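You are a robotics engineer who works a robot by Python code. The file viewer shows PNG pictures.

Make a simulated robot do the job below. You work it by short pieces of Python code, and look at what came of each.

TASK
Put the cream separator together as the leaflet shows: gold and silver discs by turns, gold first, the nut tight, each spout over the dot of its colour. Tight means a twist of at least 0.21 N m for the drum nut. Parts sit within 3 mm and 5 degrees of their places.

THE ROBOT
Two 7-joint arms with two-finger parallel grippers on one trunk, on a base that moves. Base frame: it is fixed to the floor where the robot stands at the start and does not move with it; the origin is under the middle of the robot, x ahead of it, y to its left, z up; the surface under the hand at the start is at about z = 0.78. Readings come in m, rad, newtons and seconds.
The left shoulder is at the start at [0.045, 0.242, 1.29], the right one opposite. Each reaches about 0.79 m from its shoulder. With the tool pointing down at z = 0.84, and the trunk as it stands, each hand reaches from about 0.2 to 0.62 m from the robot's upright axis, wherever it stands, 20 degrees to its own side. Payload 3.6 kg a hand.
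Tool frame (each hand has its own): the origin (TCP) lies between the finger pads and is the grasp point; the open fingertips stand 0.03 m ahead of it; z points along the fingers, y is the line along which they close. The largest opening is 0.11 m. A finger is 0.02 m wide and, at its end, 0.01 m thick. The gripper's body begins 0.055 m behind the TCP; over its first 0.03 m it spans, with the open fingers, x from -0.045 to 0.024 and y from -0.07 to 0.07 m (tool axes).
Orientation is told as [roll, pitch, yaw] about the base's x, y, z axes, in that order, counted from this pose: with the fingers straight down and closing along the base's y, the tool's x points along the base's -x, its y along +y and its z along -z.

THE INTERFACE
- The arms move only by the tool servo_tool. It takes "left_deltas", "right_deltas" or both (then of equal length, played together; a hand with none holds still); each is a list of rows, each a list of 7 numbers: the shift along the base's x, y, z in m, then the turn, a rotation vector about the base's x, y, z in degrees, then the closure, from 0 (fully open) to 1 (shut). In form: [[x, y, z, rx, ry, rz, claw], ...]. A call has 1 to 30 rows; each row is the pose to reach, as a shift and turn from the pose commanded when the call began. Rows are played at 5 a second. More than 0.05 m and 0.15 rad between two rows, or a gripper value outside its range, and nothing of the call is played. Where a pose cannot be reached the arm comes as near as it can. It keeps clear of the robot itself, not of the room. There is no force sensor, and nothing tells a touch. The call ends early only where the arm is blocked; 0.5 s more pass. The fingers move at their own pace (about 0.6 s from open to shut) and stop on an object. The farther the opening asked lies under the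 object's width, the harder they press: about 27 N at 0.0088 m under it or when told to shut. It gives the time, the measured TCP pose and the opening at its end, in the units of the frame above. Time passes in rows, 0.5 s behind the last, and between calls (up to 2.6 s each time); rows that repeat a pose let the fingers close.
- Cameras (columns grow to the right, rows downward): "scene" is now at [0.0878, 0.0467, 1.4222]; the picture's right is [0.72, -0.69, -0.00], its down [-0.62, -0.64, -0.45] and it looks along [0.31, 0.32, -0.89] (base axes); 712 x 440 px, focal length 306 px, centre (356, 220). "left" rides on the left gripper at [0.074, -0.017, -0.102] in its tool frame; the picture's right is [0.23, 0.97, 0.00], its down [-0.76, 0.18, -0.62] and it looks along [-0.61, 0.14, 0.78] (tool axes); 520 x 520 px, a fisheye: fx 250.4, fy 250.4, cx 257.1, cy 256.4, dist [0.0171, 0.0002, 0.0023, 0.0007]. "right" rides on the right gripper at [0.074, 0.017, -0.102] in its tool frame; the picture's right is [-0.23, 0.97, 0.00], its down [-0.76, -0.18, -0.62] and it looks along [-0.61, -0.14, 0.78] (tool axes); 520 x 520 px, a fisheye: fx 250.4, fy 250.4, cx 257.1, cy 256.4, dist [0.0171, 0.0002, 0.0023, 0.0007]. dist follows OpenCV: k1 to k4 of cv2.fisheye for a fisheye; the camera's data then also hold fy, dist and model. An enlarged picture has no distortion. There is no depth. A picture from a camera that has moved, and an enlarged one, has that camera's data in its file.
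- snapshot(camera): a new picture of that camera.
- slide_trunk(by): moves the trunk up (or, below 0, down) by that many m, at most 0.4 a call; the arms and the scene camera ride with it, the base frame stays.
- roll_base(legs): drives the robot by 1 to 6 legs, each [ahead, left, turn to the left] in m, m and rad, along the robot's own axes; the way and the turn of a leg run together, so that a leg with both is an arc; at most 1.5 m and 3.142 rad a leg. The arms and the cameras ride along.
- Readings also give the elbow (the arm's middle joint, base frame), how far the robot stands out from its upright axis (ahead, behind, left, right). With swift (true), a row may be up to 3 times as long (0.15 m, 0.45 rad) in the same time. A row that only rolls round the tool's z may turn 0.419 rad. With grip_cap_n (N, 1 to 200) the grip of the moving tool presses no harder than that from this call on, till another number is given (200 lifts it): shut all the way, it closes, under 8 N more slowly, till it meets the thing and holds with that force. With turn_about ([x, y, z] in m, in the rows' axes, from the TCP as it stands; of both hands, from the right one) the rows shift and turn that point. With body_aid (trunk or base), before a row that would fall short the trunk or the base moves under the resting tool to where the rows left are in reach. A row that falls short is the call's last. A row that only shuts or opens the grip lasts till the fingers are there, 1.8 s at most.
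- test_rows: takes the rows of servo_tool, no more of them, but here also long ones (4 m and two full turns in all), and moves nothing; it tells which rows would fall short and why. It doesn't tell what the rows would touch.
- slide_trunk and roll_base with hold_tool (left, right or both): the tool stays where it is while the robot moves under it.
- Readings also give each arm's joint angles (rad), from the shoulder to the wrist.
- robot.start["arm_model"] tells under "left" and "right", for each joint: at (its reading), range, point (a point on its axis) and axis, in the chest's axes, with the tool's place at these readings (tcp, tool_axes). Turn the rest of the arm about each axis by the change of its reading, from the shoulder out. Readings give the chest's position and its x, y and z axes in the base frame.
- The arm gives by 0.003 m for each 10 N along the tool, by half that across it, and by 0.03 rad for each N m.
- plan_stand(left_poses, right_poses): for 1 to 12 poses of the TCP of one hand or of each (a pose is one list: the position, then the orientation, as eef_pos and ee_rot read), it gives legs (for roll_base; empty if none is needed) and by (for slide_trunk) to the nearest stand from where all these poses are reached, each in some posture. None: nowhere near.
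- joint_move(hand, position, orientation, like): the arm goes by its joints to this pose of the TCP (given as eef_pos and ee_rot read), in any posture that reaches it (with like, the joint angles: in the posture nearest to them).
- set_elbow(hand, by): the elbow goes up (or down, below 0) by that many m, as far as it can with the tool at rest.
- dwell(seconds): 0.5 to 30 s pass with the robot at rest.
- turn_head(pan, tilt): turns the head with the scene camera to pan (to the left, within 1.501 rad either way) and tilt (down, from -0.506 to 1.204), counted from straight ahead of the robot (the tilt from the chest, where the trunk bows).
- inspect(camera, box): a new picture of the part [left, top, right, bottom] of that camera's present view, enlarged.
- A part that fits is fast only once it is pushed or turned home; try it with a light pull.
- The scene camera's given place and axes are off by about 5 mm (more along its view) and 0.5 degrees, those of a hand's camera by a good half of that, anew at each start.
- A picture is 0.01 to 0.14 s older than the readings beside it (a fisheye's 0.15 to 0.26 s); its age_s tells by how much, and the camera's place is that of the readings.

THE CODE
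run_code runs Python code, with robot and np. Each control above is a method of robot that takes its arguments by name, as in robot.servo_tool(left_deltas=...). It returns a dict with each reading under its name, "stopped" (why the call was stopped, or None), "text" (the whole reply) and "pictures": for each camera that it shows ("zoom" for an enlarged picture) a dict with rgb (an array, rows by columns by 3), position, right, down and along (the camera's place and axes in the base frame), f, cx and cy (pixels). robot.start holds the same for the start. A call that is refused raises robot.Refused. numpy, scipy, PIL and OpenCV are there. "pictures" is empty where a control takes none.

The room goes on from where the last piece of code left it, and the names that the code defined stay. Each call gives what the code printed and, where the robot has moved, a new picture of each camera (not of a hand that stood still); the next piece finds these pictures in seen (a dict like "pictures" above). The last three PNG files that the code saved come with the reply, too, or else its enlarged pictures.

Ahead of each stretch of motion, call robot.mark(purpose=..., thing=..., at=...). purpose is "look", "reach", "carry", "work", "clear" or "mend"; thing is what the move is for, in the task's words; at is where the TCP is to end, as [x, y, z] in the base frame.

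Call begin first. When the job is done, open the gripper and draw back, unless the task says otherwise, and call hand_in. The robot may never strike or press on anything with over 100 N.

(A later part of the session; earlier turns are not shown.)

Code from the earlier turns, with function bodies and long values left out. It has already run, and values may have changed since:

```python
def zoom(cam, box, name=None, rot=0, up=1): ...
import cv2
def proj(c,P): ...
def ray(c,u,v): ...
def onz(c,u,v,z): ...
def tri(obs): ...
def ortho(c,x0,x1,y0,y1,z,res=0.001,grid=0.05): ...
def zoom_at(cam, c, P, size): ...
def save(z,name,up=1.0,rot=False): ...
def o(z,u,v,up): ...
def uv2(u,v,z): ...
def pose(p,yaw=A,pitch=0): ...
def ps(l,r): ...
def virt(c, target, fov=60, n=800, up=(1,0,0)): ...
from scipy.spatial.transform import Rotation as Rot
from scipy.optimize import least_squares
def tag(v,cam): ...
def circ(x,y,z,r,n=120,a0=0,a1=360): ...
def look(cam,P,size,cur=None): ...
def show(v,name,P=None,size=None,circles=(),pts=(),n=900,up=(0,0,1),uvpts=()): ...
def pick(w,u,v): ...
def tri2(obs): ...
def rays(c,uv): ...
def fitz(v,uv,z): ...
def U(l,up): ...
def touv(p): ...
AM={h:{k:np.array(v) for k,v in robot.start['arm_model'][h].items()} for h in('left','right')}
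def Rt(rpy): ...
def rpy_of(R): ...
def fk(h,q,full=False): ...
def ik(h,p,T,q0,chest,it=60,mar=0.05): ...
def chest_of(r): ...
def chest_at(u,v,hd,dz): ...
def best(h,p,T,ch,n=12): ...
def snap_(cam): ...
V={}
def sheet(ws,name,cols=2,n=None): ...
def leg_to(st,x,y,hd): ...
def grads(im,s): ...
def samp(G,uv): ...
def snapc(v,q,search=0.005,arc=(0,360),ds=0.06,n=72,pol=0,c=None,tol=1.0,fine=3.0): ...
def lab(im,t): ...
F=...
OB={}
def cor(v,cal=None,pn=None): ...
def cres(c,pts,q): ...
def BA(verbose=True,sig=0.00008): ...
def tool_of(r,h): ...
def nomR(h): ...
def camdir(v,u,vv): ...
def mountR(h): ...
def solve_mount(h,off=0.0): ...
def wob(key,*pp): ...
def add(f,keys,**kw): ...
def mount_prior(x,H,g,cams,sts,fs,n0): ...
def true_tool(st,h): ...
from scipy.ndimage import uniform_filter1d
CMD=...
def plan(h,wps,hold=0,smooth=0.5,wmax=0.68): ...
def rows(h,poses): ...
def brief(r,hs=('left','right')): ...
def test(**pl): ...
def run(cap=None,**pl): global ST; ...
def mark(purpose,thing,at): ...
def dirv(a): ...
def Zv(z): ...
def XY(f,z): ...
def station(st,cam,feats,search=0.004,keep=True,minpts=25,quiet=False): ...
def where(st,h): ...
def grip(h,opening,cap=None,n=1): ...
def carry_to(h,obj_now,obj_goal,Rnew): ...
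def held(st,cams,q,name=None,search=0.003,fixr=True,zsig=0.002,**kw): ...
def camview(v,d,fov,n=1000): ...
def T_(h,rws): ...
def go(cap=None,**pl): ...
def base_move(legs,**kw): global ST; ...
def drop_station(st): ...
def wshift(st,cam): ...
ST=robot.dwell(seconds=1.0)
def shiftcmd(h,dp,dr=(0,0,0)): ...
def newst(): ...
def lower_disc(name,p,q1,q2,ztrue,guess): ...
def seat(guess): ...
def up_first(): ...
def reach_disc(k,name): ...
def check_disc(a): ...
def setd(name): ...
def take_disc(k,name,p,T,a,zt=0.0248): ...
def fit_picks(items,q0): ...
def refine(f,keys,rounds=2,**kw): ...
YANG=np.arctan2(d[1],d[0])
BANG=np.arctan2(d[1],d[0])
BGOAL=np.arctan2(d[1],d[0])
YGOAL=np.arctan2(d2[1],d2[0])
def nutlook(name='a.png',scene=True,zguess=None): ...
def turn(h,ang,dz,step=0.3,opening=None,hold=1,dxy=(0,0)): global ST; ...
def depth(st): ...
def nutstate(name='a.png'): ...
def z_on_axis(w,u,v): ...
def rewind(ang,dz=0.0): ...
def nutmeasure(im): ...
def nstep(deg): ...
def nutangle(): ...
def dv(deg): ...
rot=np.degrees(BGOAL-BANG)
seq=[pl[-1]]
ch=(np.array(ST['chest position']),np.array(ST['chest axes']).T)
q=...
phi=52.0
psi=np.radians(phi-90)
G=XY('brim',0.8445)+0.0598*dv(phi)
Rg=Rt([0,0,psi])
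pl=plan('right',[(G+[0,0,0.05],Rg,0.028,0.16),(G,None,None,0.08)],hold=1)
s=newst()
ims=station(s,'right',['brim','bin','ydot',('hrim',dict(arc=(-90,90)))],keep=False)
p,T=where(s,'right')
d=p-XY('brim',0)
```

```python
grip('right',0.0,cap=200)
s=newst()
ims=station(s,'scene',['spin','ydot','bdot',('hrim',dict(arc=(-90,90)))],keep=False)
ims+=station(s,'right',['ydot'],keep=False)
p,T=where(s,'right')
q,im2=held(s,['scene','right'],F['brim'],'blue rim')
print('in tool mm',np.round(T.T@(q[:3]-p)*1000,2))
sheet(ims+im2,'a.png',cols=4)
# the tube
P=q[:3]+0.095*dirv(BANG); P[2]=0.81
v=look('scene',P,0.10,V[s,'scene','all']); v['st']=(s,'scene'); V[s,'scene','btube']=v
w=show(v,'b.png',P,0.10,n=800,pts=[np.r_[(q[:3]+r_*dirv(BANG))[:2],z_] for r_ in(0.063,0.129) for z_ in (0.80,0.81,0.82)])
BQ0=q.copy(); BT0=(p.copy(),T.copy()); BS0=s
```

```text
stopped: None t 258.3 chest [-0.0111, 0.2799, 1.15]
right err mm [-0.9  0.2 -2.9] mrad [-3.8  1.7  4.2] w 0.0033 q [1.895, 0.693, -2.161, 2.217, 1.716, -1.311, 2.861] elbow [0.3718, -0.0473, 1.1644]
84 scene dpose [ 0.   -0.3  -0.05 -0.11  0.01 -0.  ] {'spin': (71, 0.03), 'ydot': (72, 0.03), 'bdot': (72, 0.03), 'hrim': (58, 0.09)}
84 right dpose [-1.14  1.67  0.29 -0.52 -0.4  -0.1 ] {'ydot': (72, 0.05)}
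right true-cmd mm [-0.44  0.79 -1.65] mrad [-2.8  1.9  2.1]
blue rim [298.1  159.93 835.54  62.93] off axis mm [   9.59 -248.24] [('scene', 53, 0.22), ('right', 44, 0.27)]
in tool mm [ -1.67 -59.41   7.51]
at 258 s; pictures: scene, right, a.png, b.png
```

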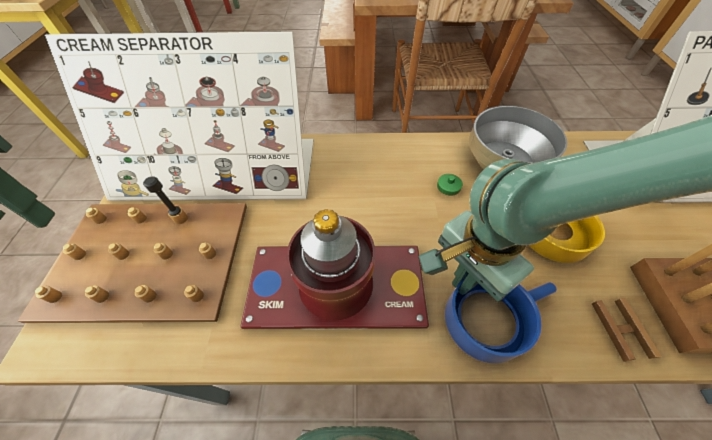

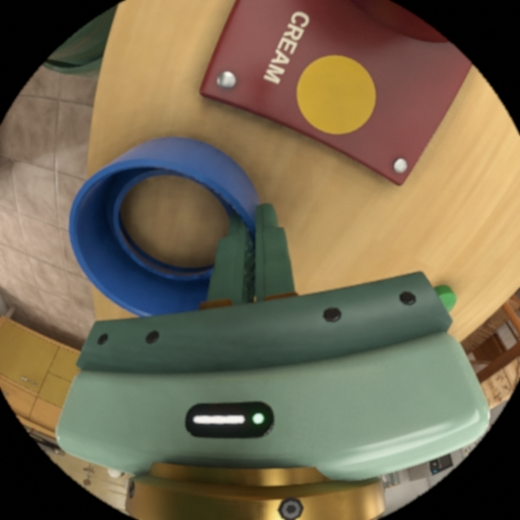

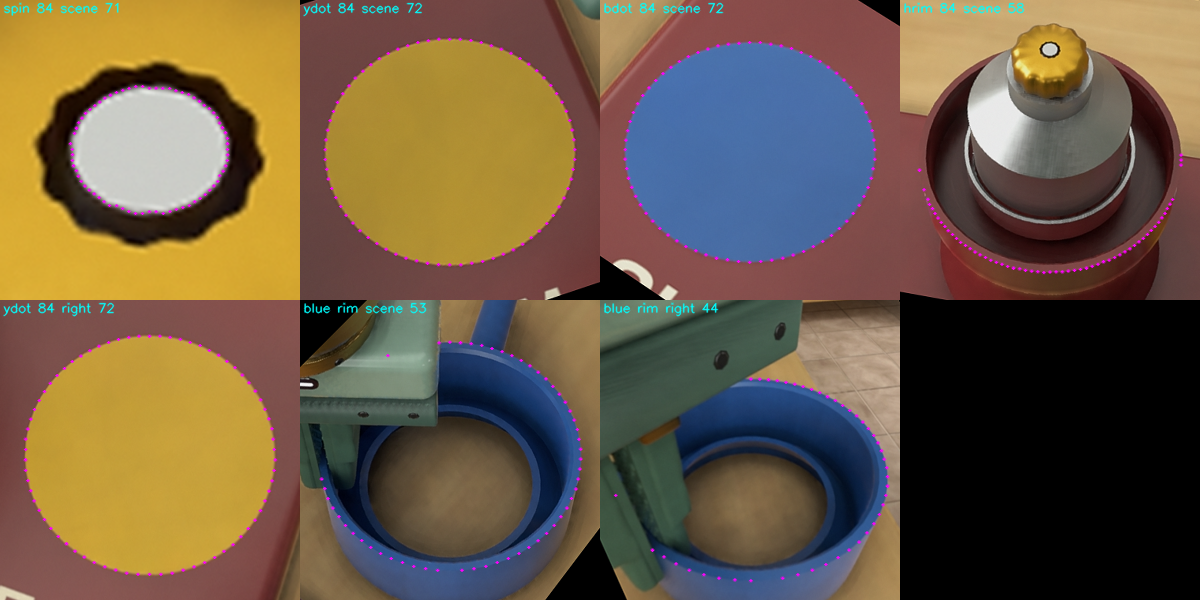

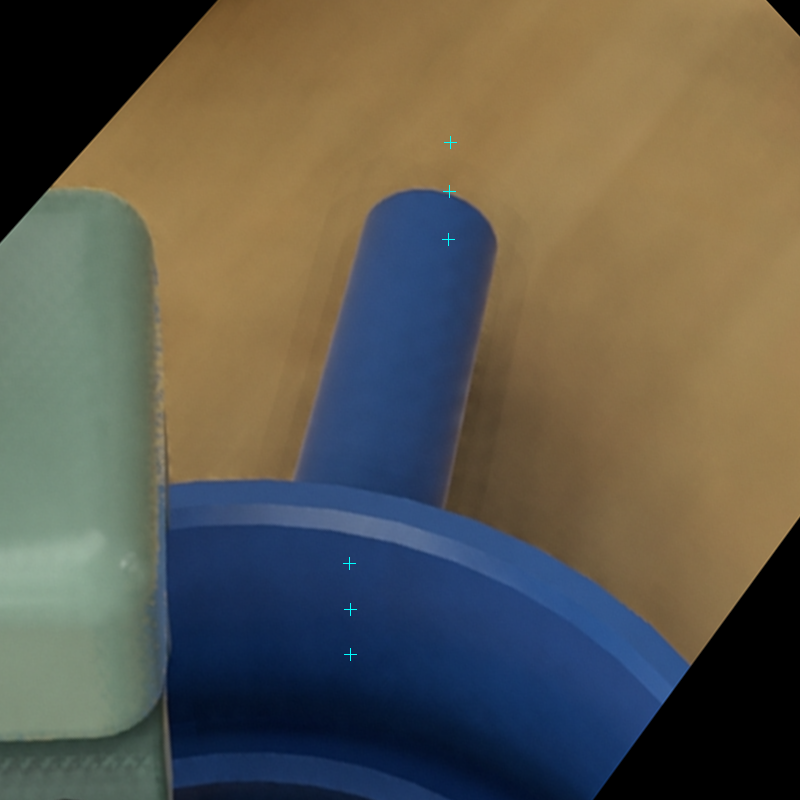

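```python
def yaw_of(h): return rpy_of(CMD[h][1])[2]
def path(h,off,keys,hold=1,smooth=0.7,opening=None):
    """keys: (t, point xyz, turn about the vertical since now[, opening]); the point rides with the tool at off (tool axes)"""
    p0,R0_,o0=CMD[h]; o0=o0 if opening is None else opening
    K=[(0.0,p0+R0_@off,0.0,o0)]
    for k in keys: K.append((k[0],np.asarray(k[1],float),k[2],k[3] if len(k)>3 else K[-1][3]))
    T=np.array([k[0] for k in K]); X=np.array([np.r_[k[1],k[2],k[3]] for k in K])
    n=int(np.ceil((T[-1]+smooth)/0.2-1e-6)); T=T*(n*0.2-smooth)/T[-1]+smooth/2
    t=np.arange(-100,n*20+101)*0.01
    Y=uniform_filter1d(np.stack([np.interp(t,T,X[:,i]) for i in range(5)],1),int(round(smooth*100))|1,axis=0,mode='nearest')[120:120+20*n:20]
    Y[-1]=X[-1]; out=[]
    for y in Y:
        R=Rot.from_euler('z',y[3]).as_matrix()@R0_; out.append([y[:3]-R@off,R,float(y[4])])
    d=np.diff(np.array([p0]+[o[0] for o in out]),axis=0)
    print('rows',n,'max step',np.linalg.norm(d,axis=1).max().round(4),'max turn',np.abs(np.diff(np.r_[0,Y[:,3]])).max().round(3))
    return out+[out[-1]]*hold
offB=np.array([-0.0010,-0.0595,0.0075+0.0547])   # centre of the spout's underside, in the tool
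c0=CMD['right'][0]+CMD['right'][1]@offB; print(c0)
rot=BGOAL-np.radians(-49.9); S=XY('spin',0)
dd=S-c0; dd[2]=0; dd/=np.linalg.norm(dd)
pl=path('right',offB,[(0.6,c0+[0,0,0.05],0.0),(2.1,S-0.17*dd+[0,0,0.965],1.03),(2.8,S-0.10*dd+[0,0,1.003],1.51),(3.9,S+[0,0,1.003],2.26),(4.7,S+[0,0,0.952],rot)],smooth=0.6,hold=2)
for x in pl:
    c=x[0]+x[1]@offB; print(np.round([np.hypot(*(c-S)[:2]),c[2],np.degrees(rpy_of(x[1])[2])],3),end=' ')
test(right=pl)
```

```text
[0.2979 0.1596 0.7823]
rows 27 max step 0.0232 max turn 0.134
[  0.249   0.785 -38.   ] [  0.249   0.793 -38.   ] [  0.249   0.807 -38.   ] [  0.247   0.823 -36.833] [  0.242   0.84  -33.142] [  0.234   0.857 -26.925] [  0.224   0.875 -19.23 ] [  0.213   0.892 -11.525] [ 0.203  0.909 -3.821] [0.193 0.926 3.884] [ 0.182  0.944 11.589] [ 0.17   0.959 19.29 ] [ 0.154  0.973 26.989] [ 0.135  0.984 34.684] [ 0.116  0.994 42.374] [ 0.097  1.    50.05 ] [ 0.079  1.003 57.713] [ 0.061  1.003 65.364] [ 0.043  1.003 73.014] [ 0.025  1.003 80.662] [ 0.011  1.    88.126] [ 0.003  0.994 95.285] [  0.      0.983 102.138] [  0.      0.971 108.857] [  0.      0.96  114.419] [  0.      0.954 117.779] [  0.      0.952 118.935] [  0.      0.952 118.935] [  0.      0.952 118.935] 29 rows: every row is in reach
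at 258 s; pictures: scene
```

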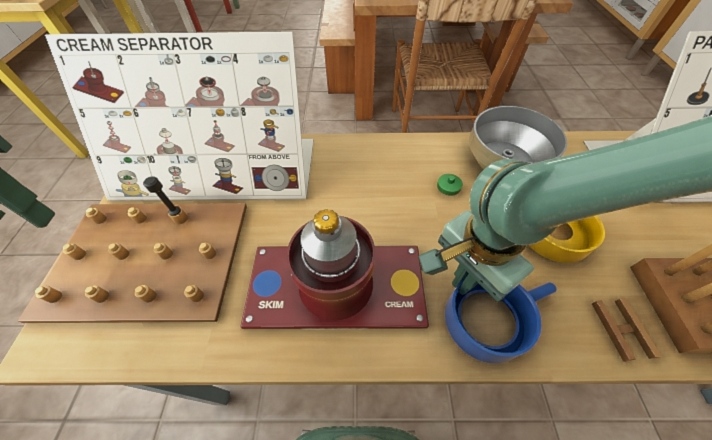

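```python
mark('carry','blue spout',pl[-1][0]-[0,0,0.055])
go(right=pl)
s=newst()
ims=station(s,'scene',['ydot','bdot',('hrim',dict(arc=(-60,60))),'yhole'],keep=False)
ims+=station(s,'right',['ydot','spin',('hrim',dict(arc=(-70,70)))],keep=False)
ims+=station(s,'left',['bdot',('hrim',dict(arc=(-80,80)))],keep=False)
p,T=where(s,'right')
sheet(ims,'a.png',cols=5)
ws=[]
P=XY('spin',0.96)
for cam in('scene','right','left'):
    v=look(cam,P,0.24,V[s,cam,'all']); v['st']=(s,cam)
    ws.append(show(v,None,P,0.24,n=640,circles=[np.r_[XY('spin',0.952+0.0547),0.063]]))
sheet(ws,'b.png',cols=3)
```

```text
29 rows: every row is in reach
stopped: None t 264.2 chest [-0.0114, 0.2813, 1.1488]
right err mm [ 1.4 -0.1 -1.3] mrad [-2.2 -0.1 -1.8] w 0.0032 q [1.812, 0.143, -1.426, 2.035, 2.393, -2.077, 0.82] elbow [0.3794, 0.1295, 1.1679]
85 scene dpose [ 0.21 -0.11 -0.12  0.07 -0.33 -0.07] {'ydot': (72, 0.05), 'bdot': (72, 0.04), 'hrim': (72, 0.09), 'yhole': (72, 0.06)}
85 right dpose [ 0.92 -0.06  0.66 -0.13 -0.   -1.8 ] {'ydot': (72, 0.05), 'spin': (72, 0.05), 'hrim': (66, 0.11)}
85 left dpose [ 1.35  0.56 -0.27 -0.24  1.81  1.41] {'bdot': (72, 0.04), 'hrim': (66, 0.12)}
right true-cmd mm [ 1.05 -0.54 -1.15] mrad [-1.9 -0.5  1.4]
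at 264 s; pictures: scene, right, a.png, b.png
```

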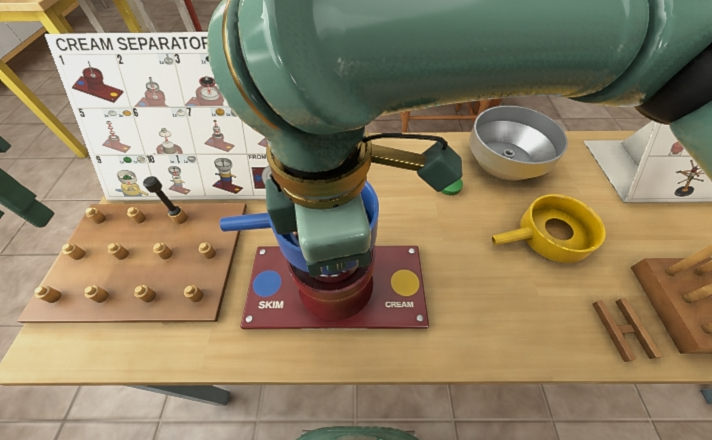

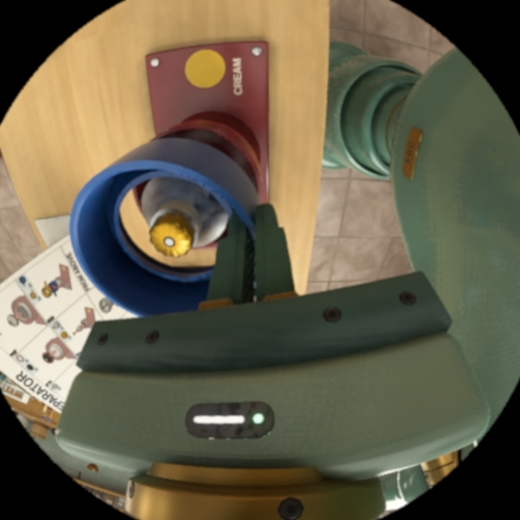

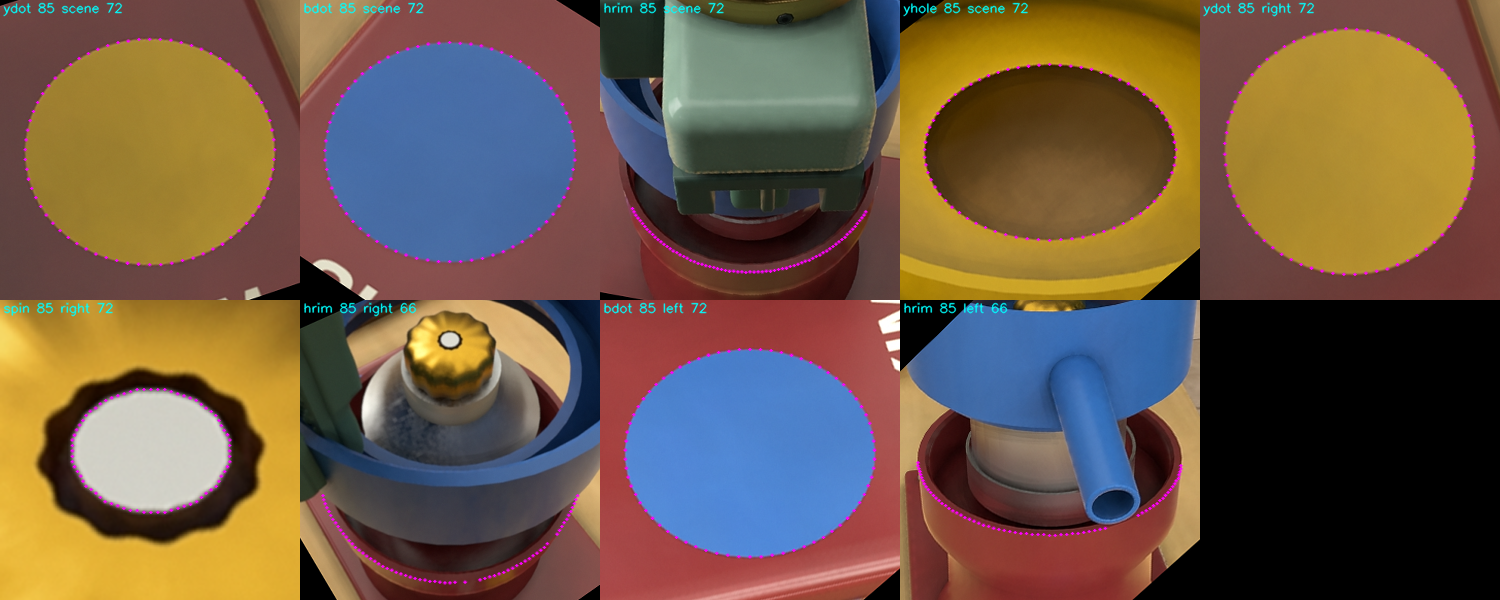

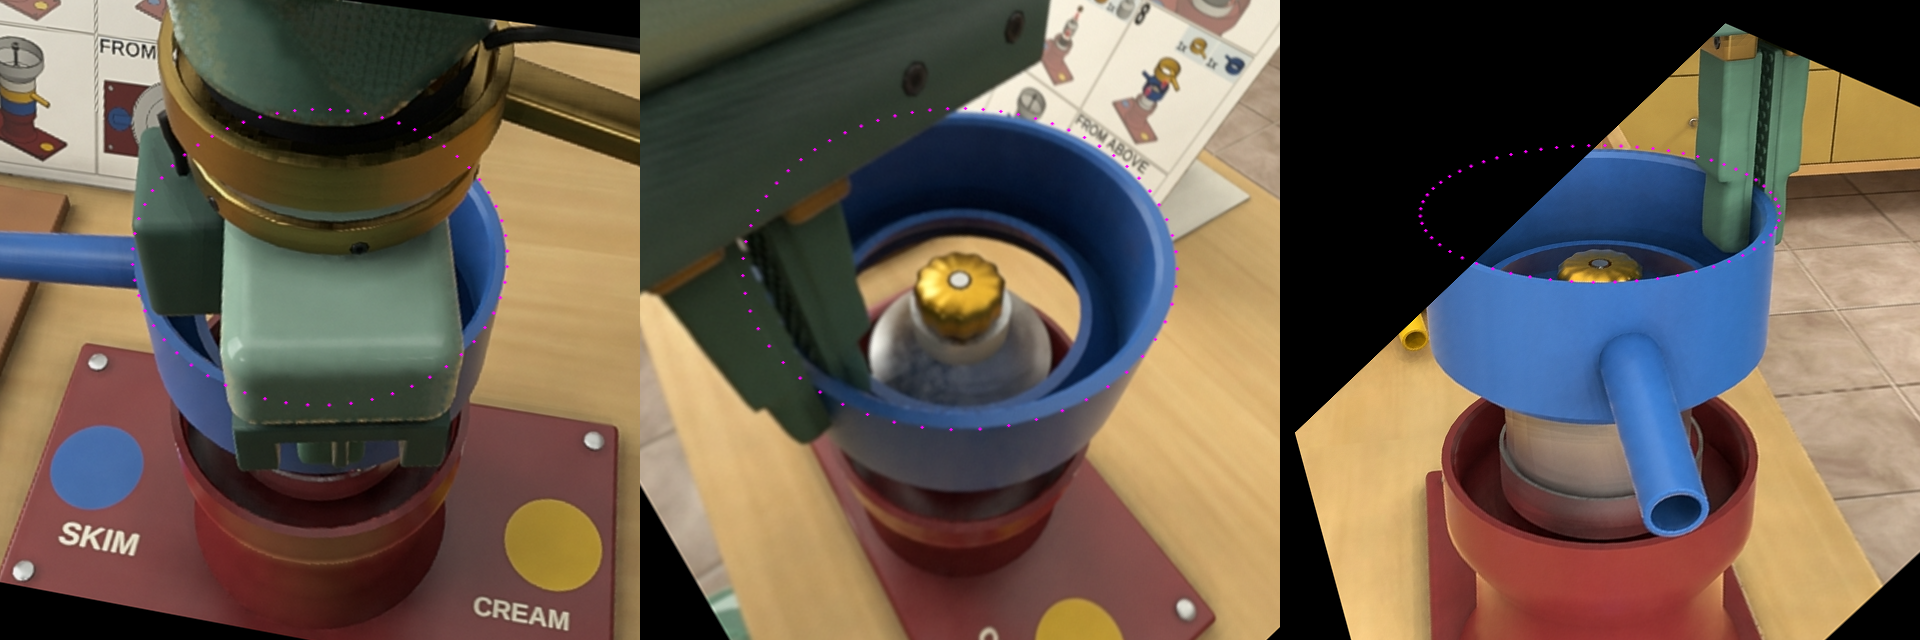

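```python
def tcam(c,x):
    R=Rot.from_rotvec([x[3],x[4],0]).as_matrix(); d=dict(c)
    d['position']=R.T@(c['position']-x[:3])
    for k in('right','down','along'): d[k]=R.T@c[k]
    return d
def body(st,x0,circs,obs,free=(),search=0.003,name='',size=0.16,tsig=0.03,zsig=0.003):
    """circs: {name:(dz,r)}; obs: [(cam,circle,kw)]; free: [(circle,0|1)] fitted too. x=(x,y,z,tx,ty)"""
    x=np.r_[x0,np.zeros(5-len(x0))]; x00=x.copy(); circs={k:list(v) for k,v in circs.items()}; vs={}
    for cam,cn,kw in obs:
        key=(cam,cn)
        v=look(cam,x[:3]+[0,0,circs[cn][0]],2.3*circs[cn][1]+2*search+0.004,V[st,cam,'all']); v['st']=(st,cam); vs[key]=v
    for sr,ds in((search,0.01),(0.0007,0.0)):
        got=[];ims=[]
        for cam,cn,kw in obs:
            v=vs[cam,cn]; o_=dict(search=sr,ds=ds); o_.update(kw)
            if sr<search: o_['search']=sr
            pts,im=snapc(v,[0,0,*circs[cn]],c=tcam(cor(v),x),**o_); ims.append(lab(im,f'{cn} {cam} {len(pts)}'))
            if len(pts)>=12: got.append((cor(v),cn,pts,cam))
        f0=np.array([circs[a][b] for a,b in free])
        def res(y,parts=False):
            cc={k:list(v) for k,v in circs.items()}
            for (a,b),val in zip(free,y[5:]): cc[a][b]=val
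            rr=[cres(tcam(c,y),p,np.array([0,0,*cc[cn]])) for c,cn,p,_ in got]
            if parts: return rr
            return np.concatenate([[(y[2]-x00[2])/zsig],(y[3:5]-x00[3:5])/tsig,(y[5:]-f0)/0.004]+[r_/(0.0001*np.sqrt(len(r_)/3)) for r_ in rr])
        sol=least_squares(res,np.r_[x,f0],x_scale=1e-3,loss='soft_l1'); y=sol.x; x=y[:5]
        for (a,b),val in zip(free,y[5:]): circs[a][b]=val
    sd=np.sqrt(np.diag(np.linalg.inv(sol.jac.T@sol.jac)))
    print(name,'xyz',np.round(x[:3]*1000,2),'off axis',np.round((x[:2]-F['spin'][:2])*1000,2),'tilt mrad',np.round(x[3:]*1000,1),'sd',np.round(sd*1000,2))
    print('  ',{k:np.round(np.array(v)*1000,2).tolist() for k,v in circs.items()},[(g[3],g[1],len(g[2]),round(float(np.sqrt(np.mean(r_**2)))*1000,2)) for g,r_ in zip(got,res(y,True))])
    return x,circs,ims
BC={'rim':(0,0.063),'in':(-0.033,0.0415),'out':(-0.033,0.0455),'bot':(-0.047,0.063)}
x,cc,ims=body(s,XY('spin',1.005),BC,[('right','rim',dict(arc=(70,190))),('right','rim',dict(arc=(-30,70))),('right','in',dict(arc=(60,210),pol=-1)),('right','bot',dict(arc=(-25,55))),('left','bot',dict(arc=(-70,70))),('left','rim',dict(arc=(-30,70))),('scene','rim',dict(arc=(60,120)))],free=[('bot',0)],name='blue')
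sheet(ims,'a.png',cols=4)
```

```text
blue xyz [ 289.27  408.54 1006.19] off axis [0.76 0.37] tilt mrad [ 3.  22.2] sd [0.09 0.04 0.09 1.34 1.54 0.12]
   {'rim': [0.0, 63.0], 'in': [-33.0, 41.5], 'out': [-33.0, 45.5], 'bot': [-48.87, 63.0]} [('right', 'rim', 68, 0.42), ('right', 'rim', 71, 0.26), ('right', 'in', 56, 0.54), ('right', 'bot', 71, 0.23), ('left', 'bot', 48, 0.24), ('left', 'rim', 65, 0.72), ('scene', 'rim', 65, 0.27)]
at 264 s; pictures: a.png
```

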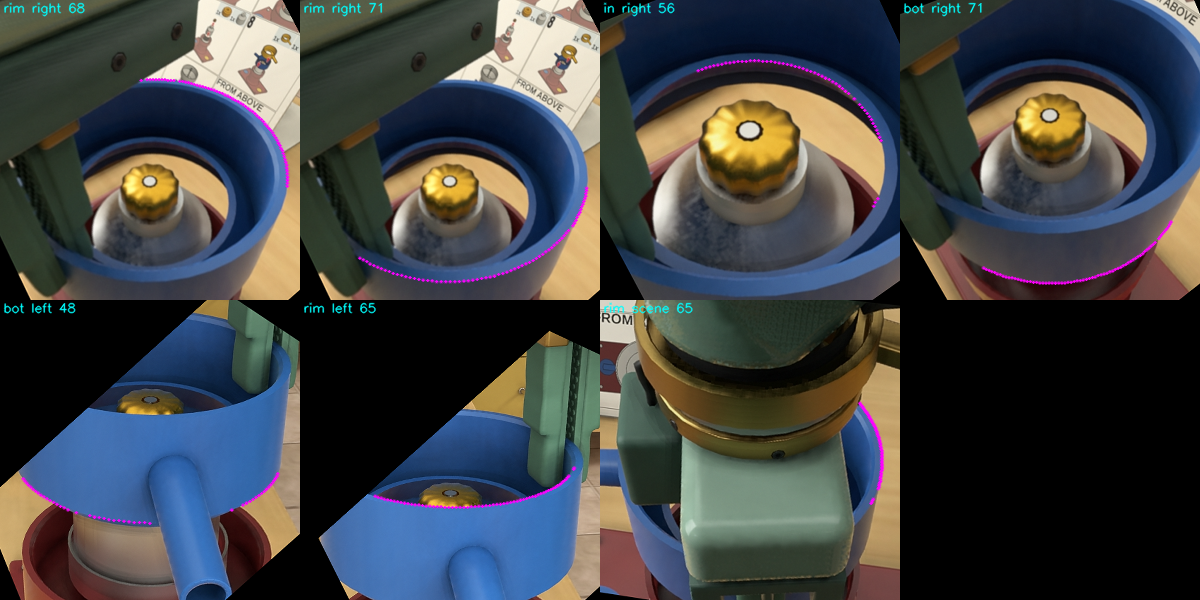

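```python
BC={'rim':(0,0.063),'rimin':(0,0.0592),'in':(-0.033,0.0415),'out':(-0.033,0.0455),'bot':(-0.049,0.063)}
obsB=[('right','rim',dict(arc=(70,190))),('right','rim',dict(arc=(-30,70),pol=1)),('right','in',dict(arc=(60,210),pol=-1)),('right','out',dict(arc=(60,210),pol=1)),('right','bot',dict(arc=(-25,55))),('left','bot',dict(arc=(-70,70))),('left','rimin',dict(arc=(-30,70),pol=-1)),('scene','rim',dict(arc=(60,120)))]
x,cc,ims=body(s,x,BC,obsB,free=[('bot',0),('bot',1),('rim',1),('rimin',1),('in',0),('in',1),('out',0),('out',1)],name='blue',search=0.001)
sheet(ims,'a.png',cols=4)
def circ3(x,dz,r,n=90):
    R=Rot.from_rotvec([x[3],x[4],0]).as_matrix(); return x[:3]+circ(0,0,dz,r,n=n)@R.T
def showb(st,cam,x,cc,P,size,n=800,extra=()):
    v=look(cam,P,size,V[st,cam,'all']); v['st']=(st,cam); w=show(v,None,P,size,n=n,pts=extra)
    for dz,r in cc.values():
        for u in proj(w,circ3(x,dz,r)):
            if np.all(np.abs(u)<1e4): cv2.circle(w['im'],(int(round(u[0]*8)),int(round(u[1]*8))),8,(255,0,255),-1,cv2.LINE_AA,3)
    return w
ws=[showb(s,cam,x,cc,x[:3]-[0,0,0.025],0.15,n=900) for cam in('right','left')]
sheet(ws,'b.png')
```

```text
blue xyz [ 289.13  408.56 1005.31] off axis [0.62 0.39] tilt mrad [-4.7  2.9] sd [0.09 0.11 0.11 1.87 1.72 0.29 0.14 0.11 0.31 0.27 0.22 0.24 0.18]
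   {'rim': [0.0, 62.82], 'rimin': [0.0, 59.4], 'in': [-32.88, 41.83], 'out': [-32.65, 45.87], 'bot': [-48.11, 62.78]} [('right', 'rim', 67, 0.1), ('right', 'rim', 54, 0.26), ('right', 'in', 56, 0.06), ('right', 'out', 70, 0.09), ('right', 'bot', 71, 0.08), ('left', 'bot', 48, 0.07), ('left', 'rimin', 60, 0.08), ('scene', 'rim', 68, 0.12)]
at 264 s; pictures: a.png, b.png
```

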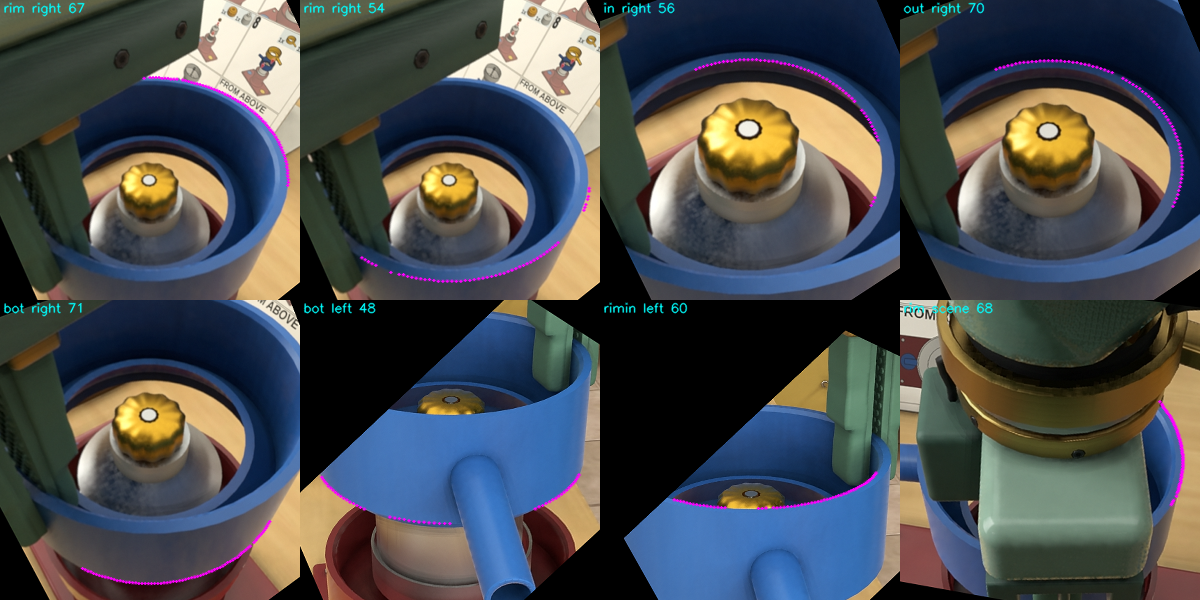

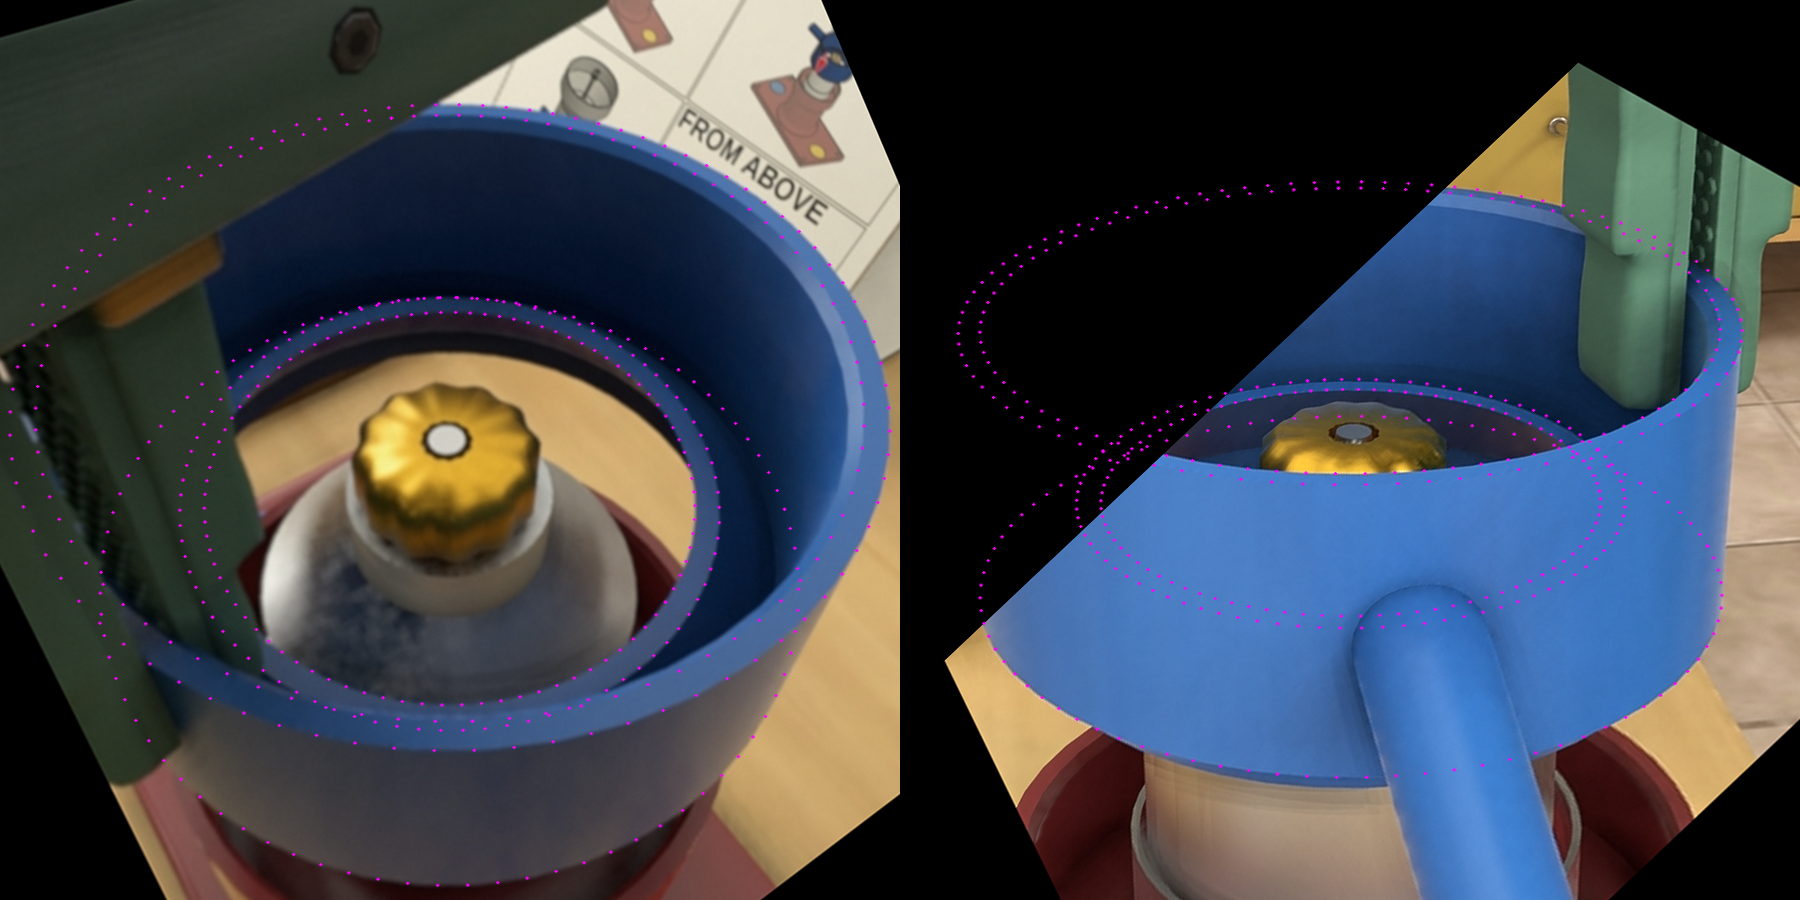

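```python
XB=x.copy(); BC=cc
P=np.r_[(x[:3]+0.125*dirv(BGOAL))[:2],x[2]-0.031]
ws=[]
for cam in('scene','left'):
    v=look(cam,P,0.07,V[s,cam,'all']); v['st']=(s,cam); ws.append(show(v,None,P,0.07,n=700,pts=[P]))
sheet(ws,'a.png')
```

```text
at 264 s; pictures: a.png
```

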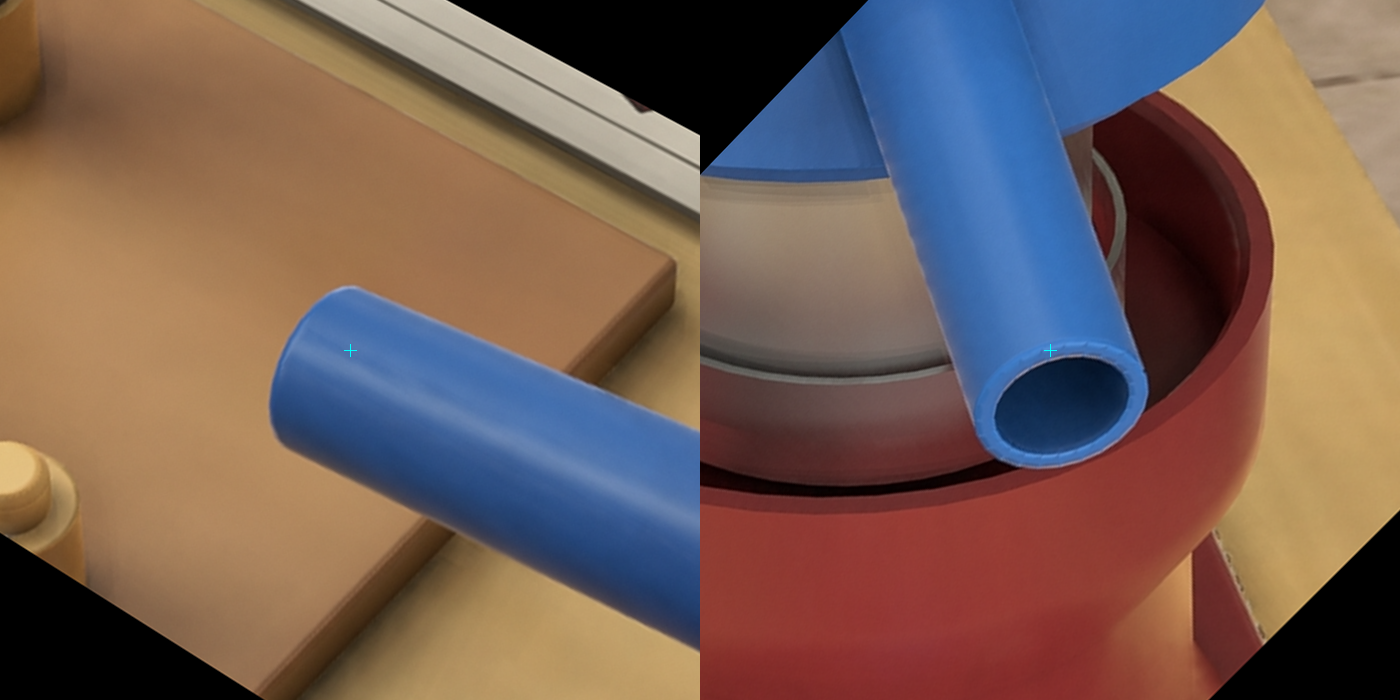

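```python
t=tri2([pick(ws[0],318,365),pick(ws[1],360,403)]); print(t)
tp=t[0] if isinstance(t,tuple) else t
d=tp-XB[:3]; print('r',np.hypot(*d[:2]),'dz',d[2],'ang',np.degrees(np.arctan2(d[1],d[0])),'goal',np.degrees(BGOAL))
```

```text
(array([0.2511, 0.5313, 0.97  ]), [0.0001873552076121302, 0.00018735520761206176])
r 0.12851099608486902 dz -0.035296147310395654 ang 107.2060538636288 goal 107.03520425235635
at 264 s; pictures: none, as the robot has not moved
```

```python
p0=CMD['right'][0].copy(); dxy=np.r_[F['spin'][:2]-XB[:2],0]
pl=plan('right',[(p0+dxy+[0,0,-0.043],None,None,0.07),(p0+dxy+[0,0,-0.0550],None,None,0.02)],hold=1)
mark('carry','blue spout',pl[-1][0])
go(right=pl)
s=newst()
ims=station(s,'scene',['ydot','bdot','yhole'],keep=False)
ims+=station(s,'right',['ydot','spin'],keep=False)
ims+=station(s,'left',['bdot'],keep=False)
p,T=where(s,'right')
obs2=[('right','rim',dict(arc=(70,190))),('right','in',dict(arc=(60,210),pol=-1)),('right','bot',dict(arc=(-25,55))),('left','bot',dict(arc=(-70,70))),('left','rimin',dict(arc=(-70,70),pol=-1)),('left','rim',dict(arc=(130,230)))]
x,_,im2=body(s,XY('spin',0.951),BC,obs2,name='blue',search=0.002)
sheet(ims+im2,'a.png',cols=6)
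ws=[showb(s,cam,x,{},x[:3]-[0,0,0.025],0.17,n=900) for cam in('right','left')]
sheet(ws,'b.png')
```

```text
10 rows: every row is in reach
stopped: None t 266.3 chest [-0.0114, 0.2812, 1.1488]
right err mm [ 0.8 -0.6 -1.2] mrad [-1.8  1.3 -2.8] w 0.0032 q [1.682, 0.147, -1.501, 2.054, 2.217, -2.039, 0.803] elbow [0.3797, 0.1342, 1.1229]
86 scene dpose [ 0.22 -0.14 -0.11  0.1  -0.34 -0.02] {'ydot': (72, 0.05), 'bdot': (72, 0.04), 'yhole': (72, 0.06)}
86 right dpose [ 0.27 -0.07 -0.02 -0.05  0.58  1.15] {'ydot': (72, 0.05), 'spin': (72, 0.03)}
86 left dpose [ 1.2   0.44 -0.4  -0.36  1.98  0.86] {'bdot': (72, 0.04)}
right true-cmd mm [ 0.49  0.11 -0.23] mrad [-1.8 -1.  -2.9]
blue xyz [288.1  408.58 951.39] off axis [-0.41  0.41] tilt mrad [-3.7  5.3] sd [0.06 0.05 0.05 0.92 1.35]
   {'rim': [0.0, 62.82], 'rimin': [0.0, 59.4], 'in': [-32.88, 41.83], 'out': [-32.65, 45.87], 'bot': [-48.11, 62.78]} [('right', 'rim', 65, 0.14), ('right', 'in', 32, 0.42), ('right', 'bot', 68, 0.15), ('left', 'bot', 63, 0.12), ('left', 'rimin', 71, 0.16), ('left', 'rim', 33, 0.17)]
at 266 s; pictures: scene, right, a.png, b.png
```

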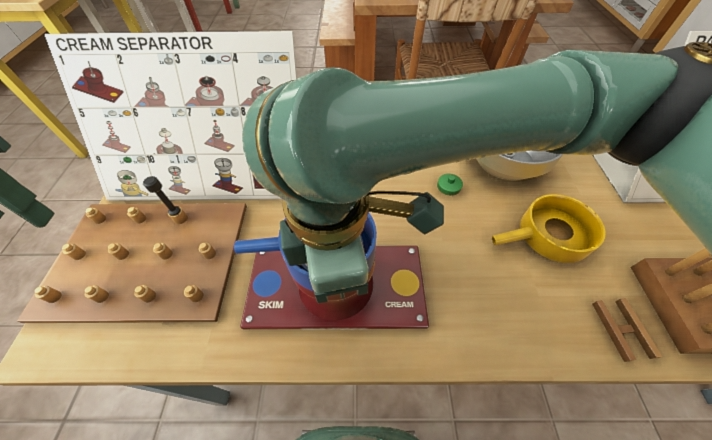

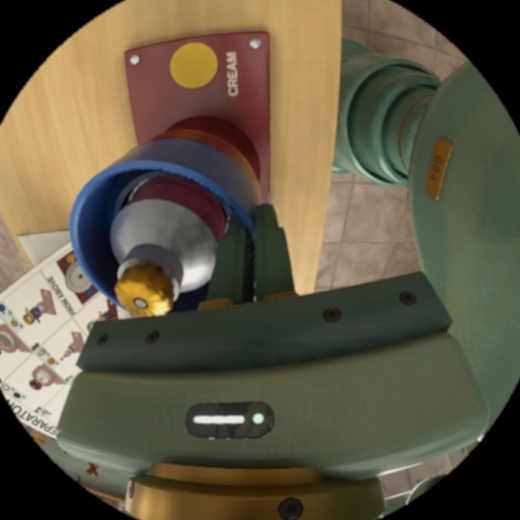

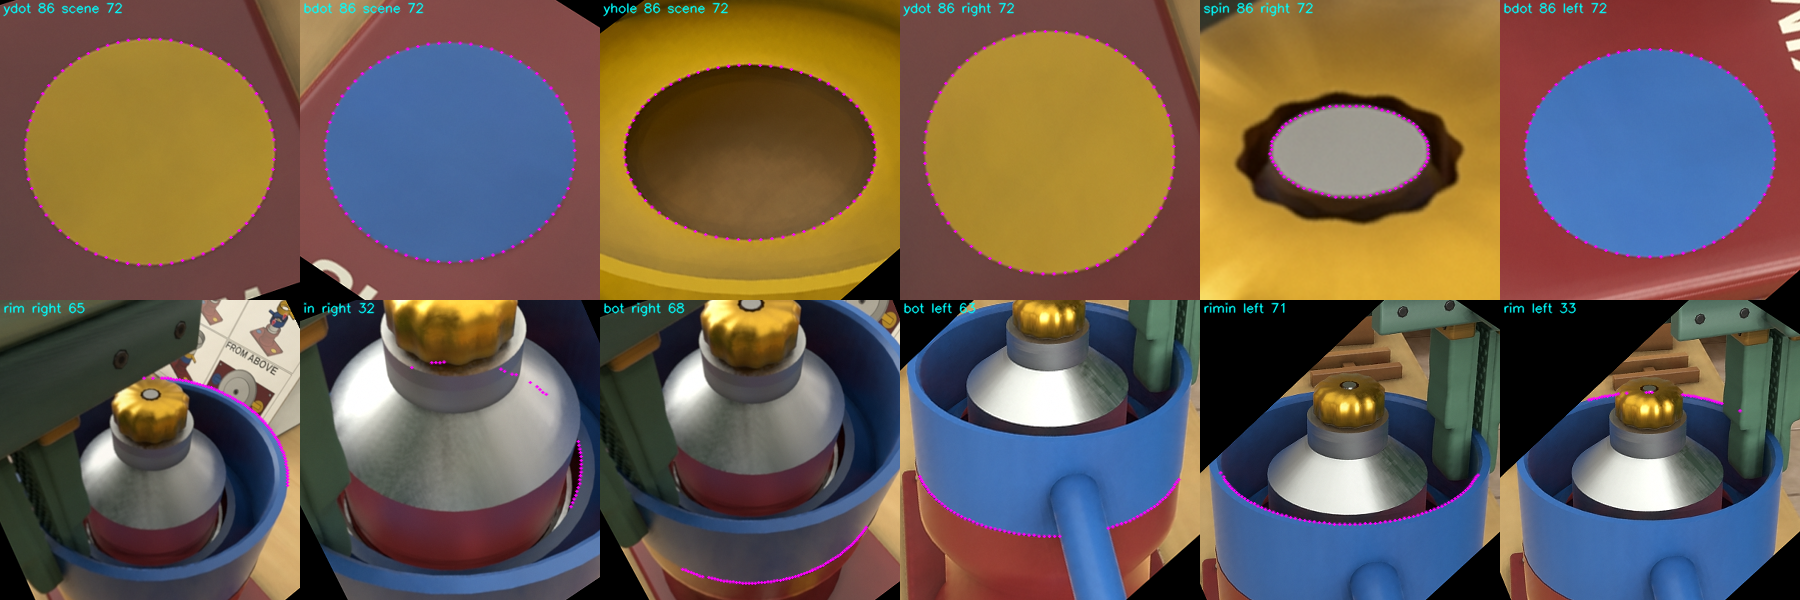

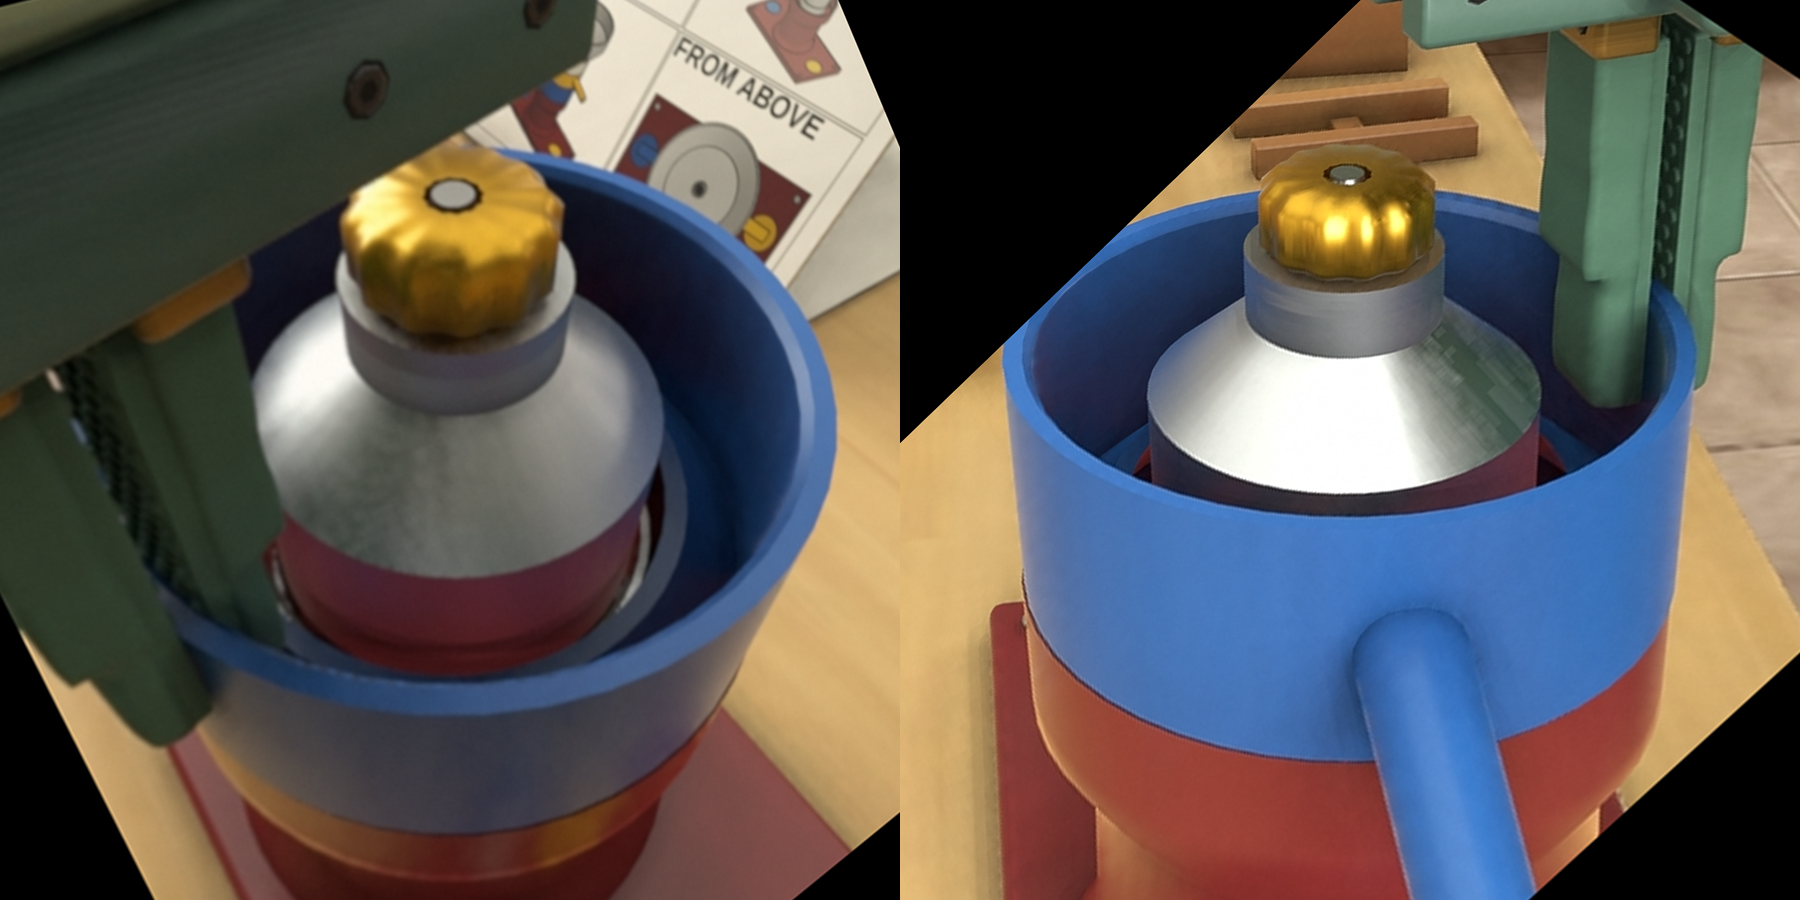

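```python
p0=CMD['right'][0].copy()
phi=np.degrees(yaw_of('right'))+90; print(phi)
G=XY('yrim',0.8380)+0.0598*dv(phi)
up=p0+[0,0,0.05]
old=CMD['right'][2]; CMD['right'][2]=0.016
pl1=[[p0,CMD['right'][1],0.016]]
pl2=plan('right',[(up,None,None,0.1),(uv2(0.43,0.10,1.0),None,0.028,0.22),(G+[0,0,0.055],None,None,0.22),(G,None,None,0.08)],hold=1)
CMD['right'][2]=old
test(right=pl1+pl2)
print([np.round(touv(x[0]),3).tolist() for x in pl2])
# later carry
offY=np.array([0,-0.0598,0.009+0.047])
seq=[pl2[-1]]; rot=(YGOAL-YANG)%(2*np.pi); print(np.degrees(rot))
for k in np.linspace(0,1,9):
    c=XY('yrim',1.06)*(1-k)+XY('spin',1.06)*k
    seq.append([c+0.0598*dv(phi+np.degrees(rot*k)),Rot.from_euler('z',rot*k).as_matrix()@CMD['right'][1],0.0])
seq.append([seq[-1][0]-[0,0,0.06],seq[-1][1],0.0])
test(right=[pl2[3],pl2[9]]+seq)
ch=(np.array(ST['chest position']),np.array(ST['chest axes']).T)
q=np.array(ST['right_joint angles'])
for x in pl2[::3]+seq:
    q,e=ik('right',x[0],x[1],q,ch)
    print(np.round(touv(x[0]),3),np.round(q,2),round(e,4))
```

```text
208.93520425235636
21 rows: every row is in reach
[[0.334, 0.295, 0.963], [0.334, 0.295, 0.975], [0.335, 0.293, 0.993], [0.343, 0.278, 1.004], [0.358, 0.247, 1.007], [0.377, 0.208, 1.005], [0.396, 0.169, 1.003], [0.415, 0.13, 1.0], [0.427, 0.091, 0.992], [0.432, 0.051, 0.976], [0.434, 0.012, 0.957], [0.435, -0.027, 0.937], [0.437, -0.066, 0.918], [0.438, -0.097, 0.899], [0.439, -0.113, 0.882], [0.439, -0.116, 0.866], [0.439, -0.116, 0.851], [0.439, -0.116, 0.841], [0.439, -0.116, 0.838], [0.439, -0.116, 0.838]]
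169.54108275455894
13 rows: every row is in reach
[0.334 0.295 0.963] [ 1.69  0.15 -1.49  2.05  2.23 -2.04  0.8 ] 0.0001
[0.343 0.278 1.004] [ 1.79  0.21 -1.44  2.07  2.37 -2.06  0.78] 0.0
[0.396 0.169 1.003] [ 1.73  0.58 -1.37  2.14  2.4  -2.16  0.53] 0.0
[0.432 0.051 0.976] [ 1.55  0.91 -1.25  2.12  2.32 -2.21  0.18] 0.0
[ 0.437 -0.066  0.918] [ 1.22  1.2  -1.06  2.05  2.09 -2.04 -0.31] 0.0
[ 0.439 -0.116  0.866] [ 1.03  1.26 -1.01  1.93  1.91 -1.83 -0.59] 0.0002
[ 0.439 -0.116  0.838] [ 0.98  1.24 -1.02  1.9   1.83 -1.76 -0.63] 0.0
[ 0.439 -0.116  0.838] [ 0.98  1.24 -1.02  1.9   1.83 -1.76 -0.63] 0.0
[ 0.439 -0.116  1.06 ] [ 1.59  1.25 -1.03  1.92  2.68 -2.55 -0.1 ] 0.0001
[ 0.434 -0.084  1.06 ] [ 1.56  1.19 -0.99  1.98  2.73 -2.59 -0.31] 0.0
[ 0.437 -0.049  1.06 ] [ 1.55  1.1  -0.96  2.01  2.78 -2.66 -0.51] 0.0
[ 0.444 -0.006  1.06 ] [ 1.56  0.97 -0.97  2.01  2.81 -2.7  -0.72] 0.0
[0.453 0.044 1.06 ] [ 1.59  0.82 -1.01  1.98  2.81 -2.72 -0.96] 0.0
[0.46  0.102 1.06 ] [ 1.61  0.64 -1.03  1.92  2.81 -2.76 -1.17] 0.0
[0.465 0.167 1.06 ] [ 1.61  0.43 -1.05  1.83  2.81 -2.81 -1.4 ] 0.0
[0.463 0.238 1.06 ] [ 1.63  0.22 -1.08  1.7   2.75 -2.81 -1.69] 0.0002
[0.453 0.311 1.06 ] [ 1.64  0.   -1.09  1.54  2.67 -2.81 -2.02] 0.0
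[0.453 0.311 1.   ] [ 1.45  0.   -1.08  1.59  2.49 -2.81 -2.06] 0.0001
at 266 s; pictures: scene
```

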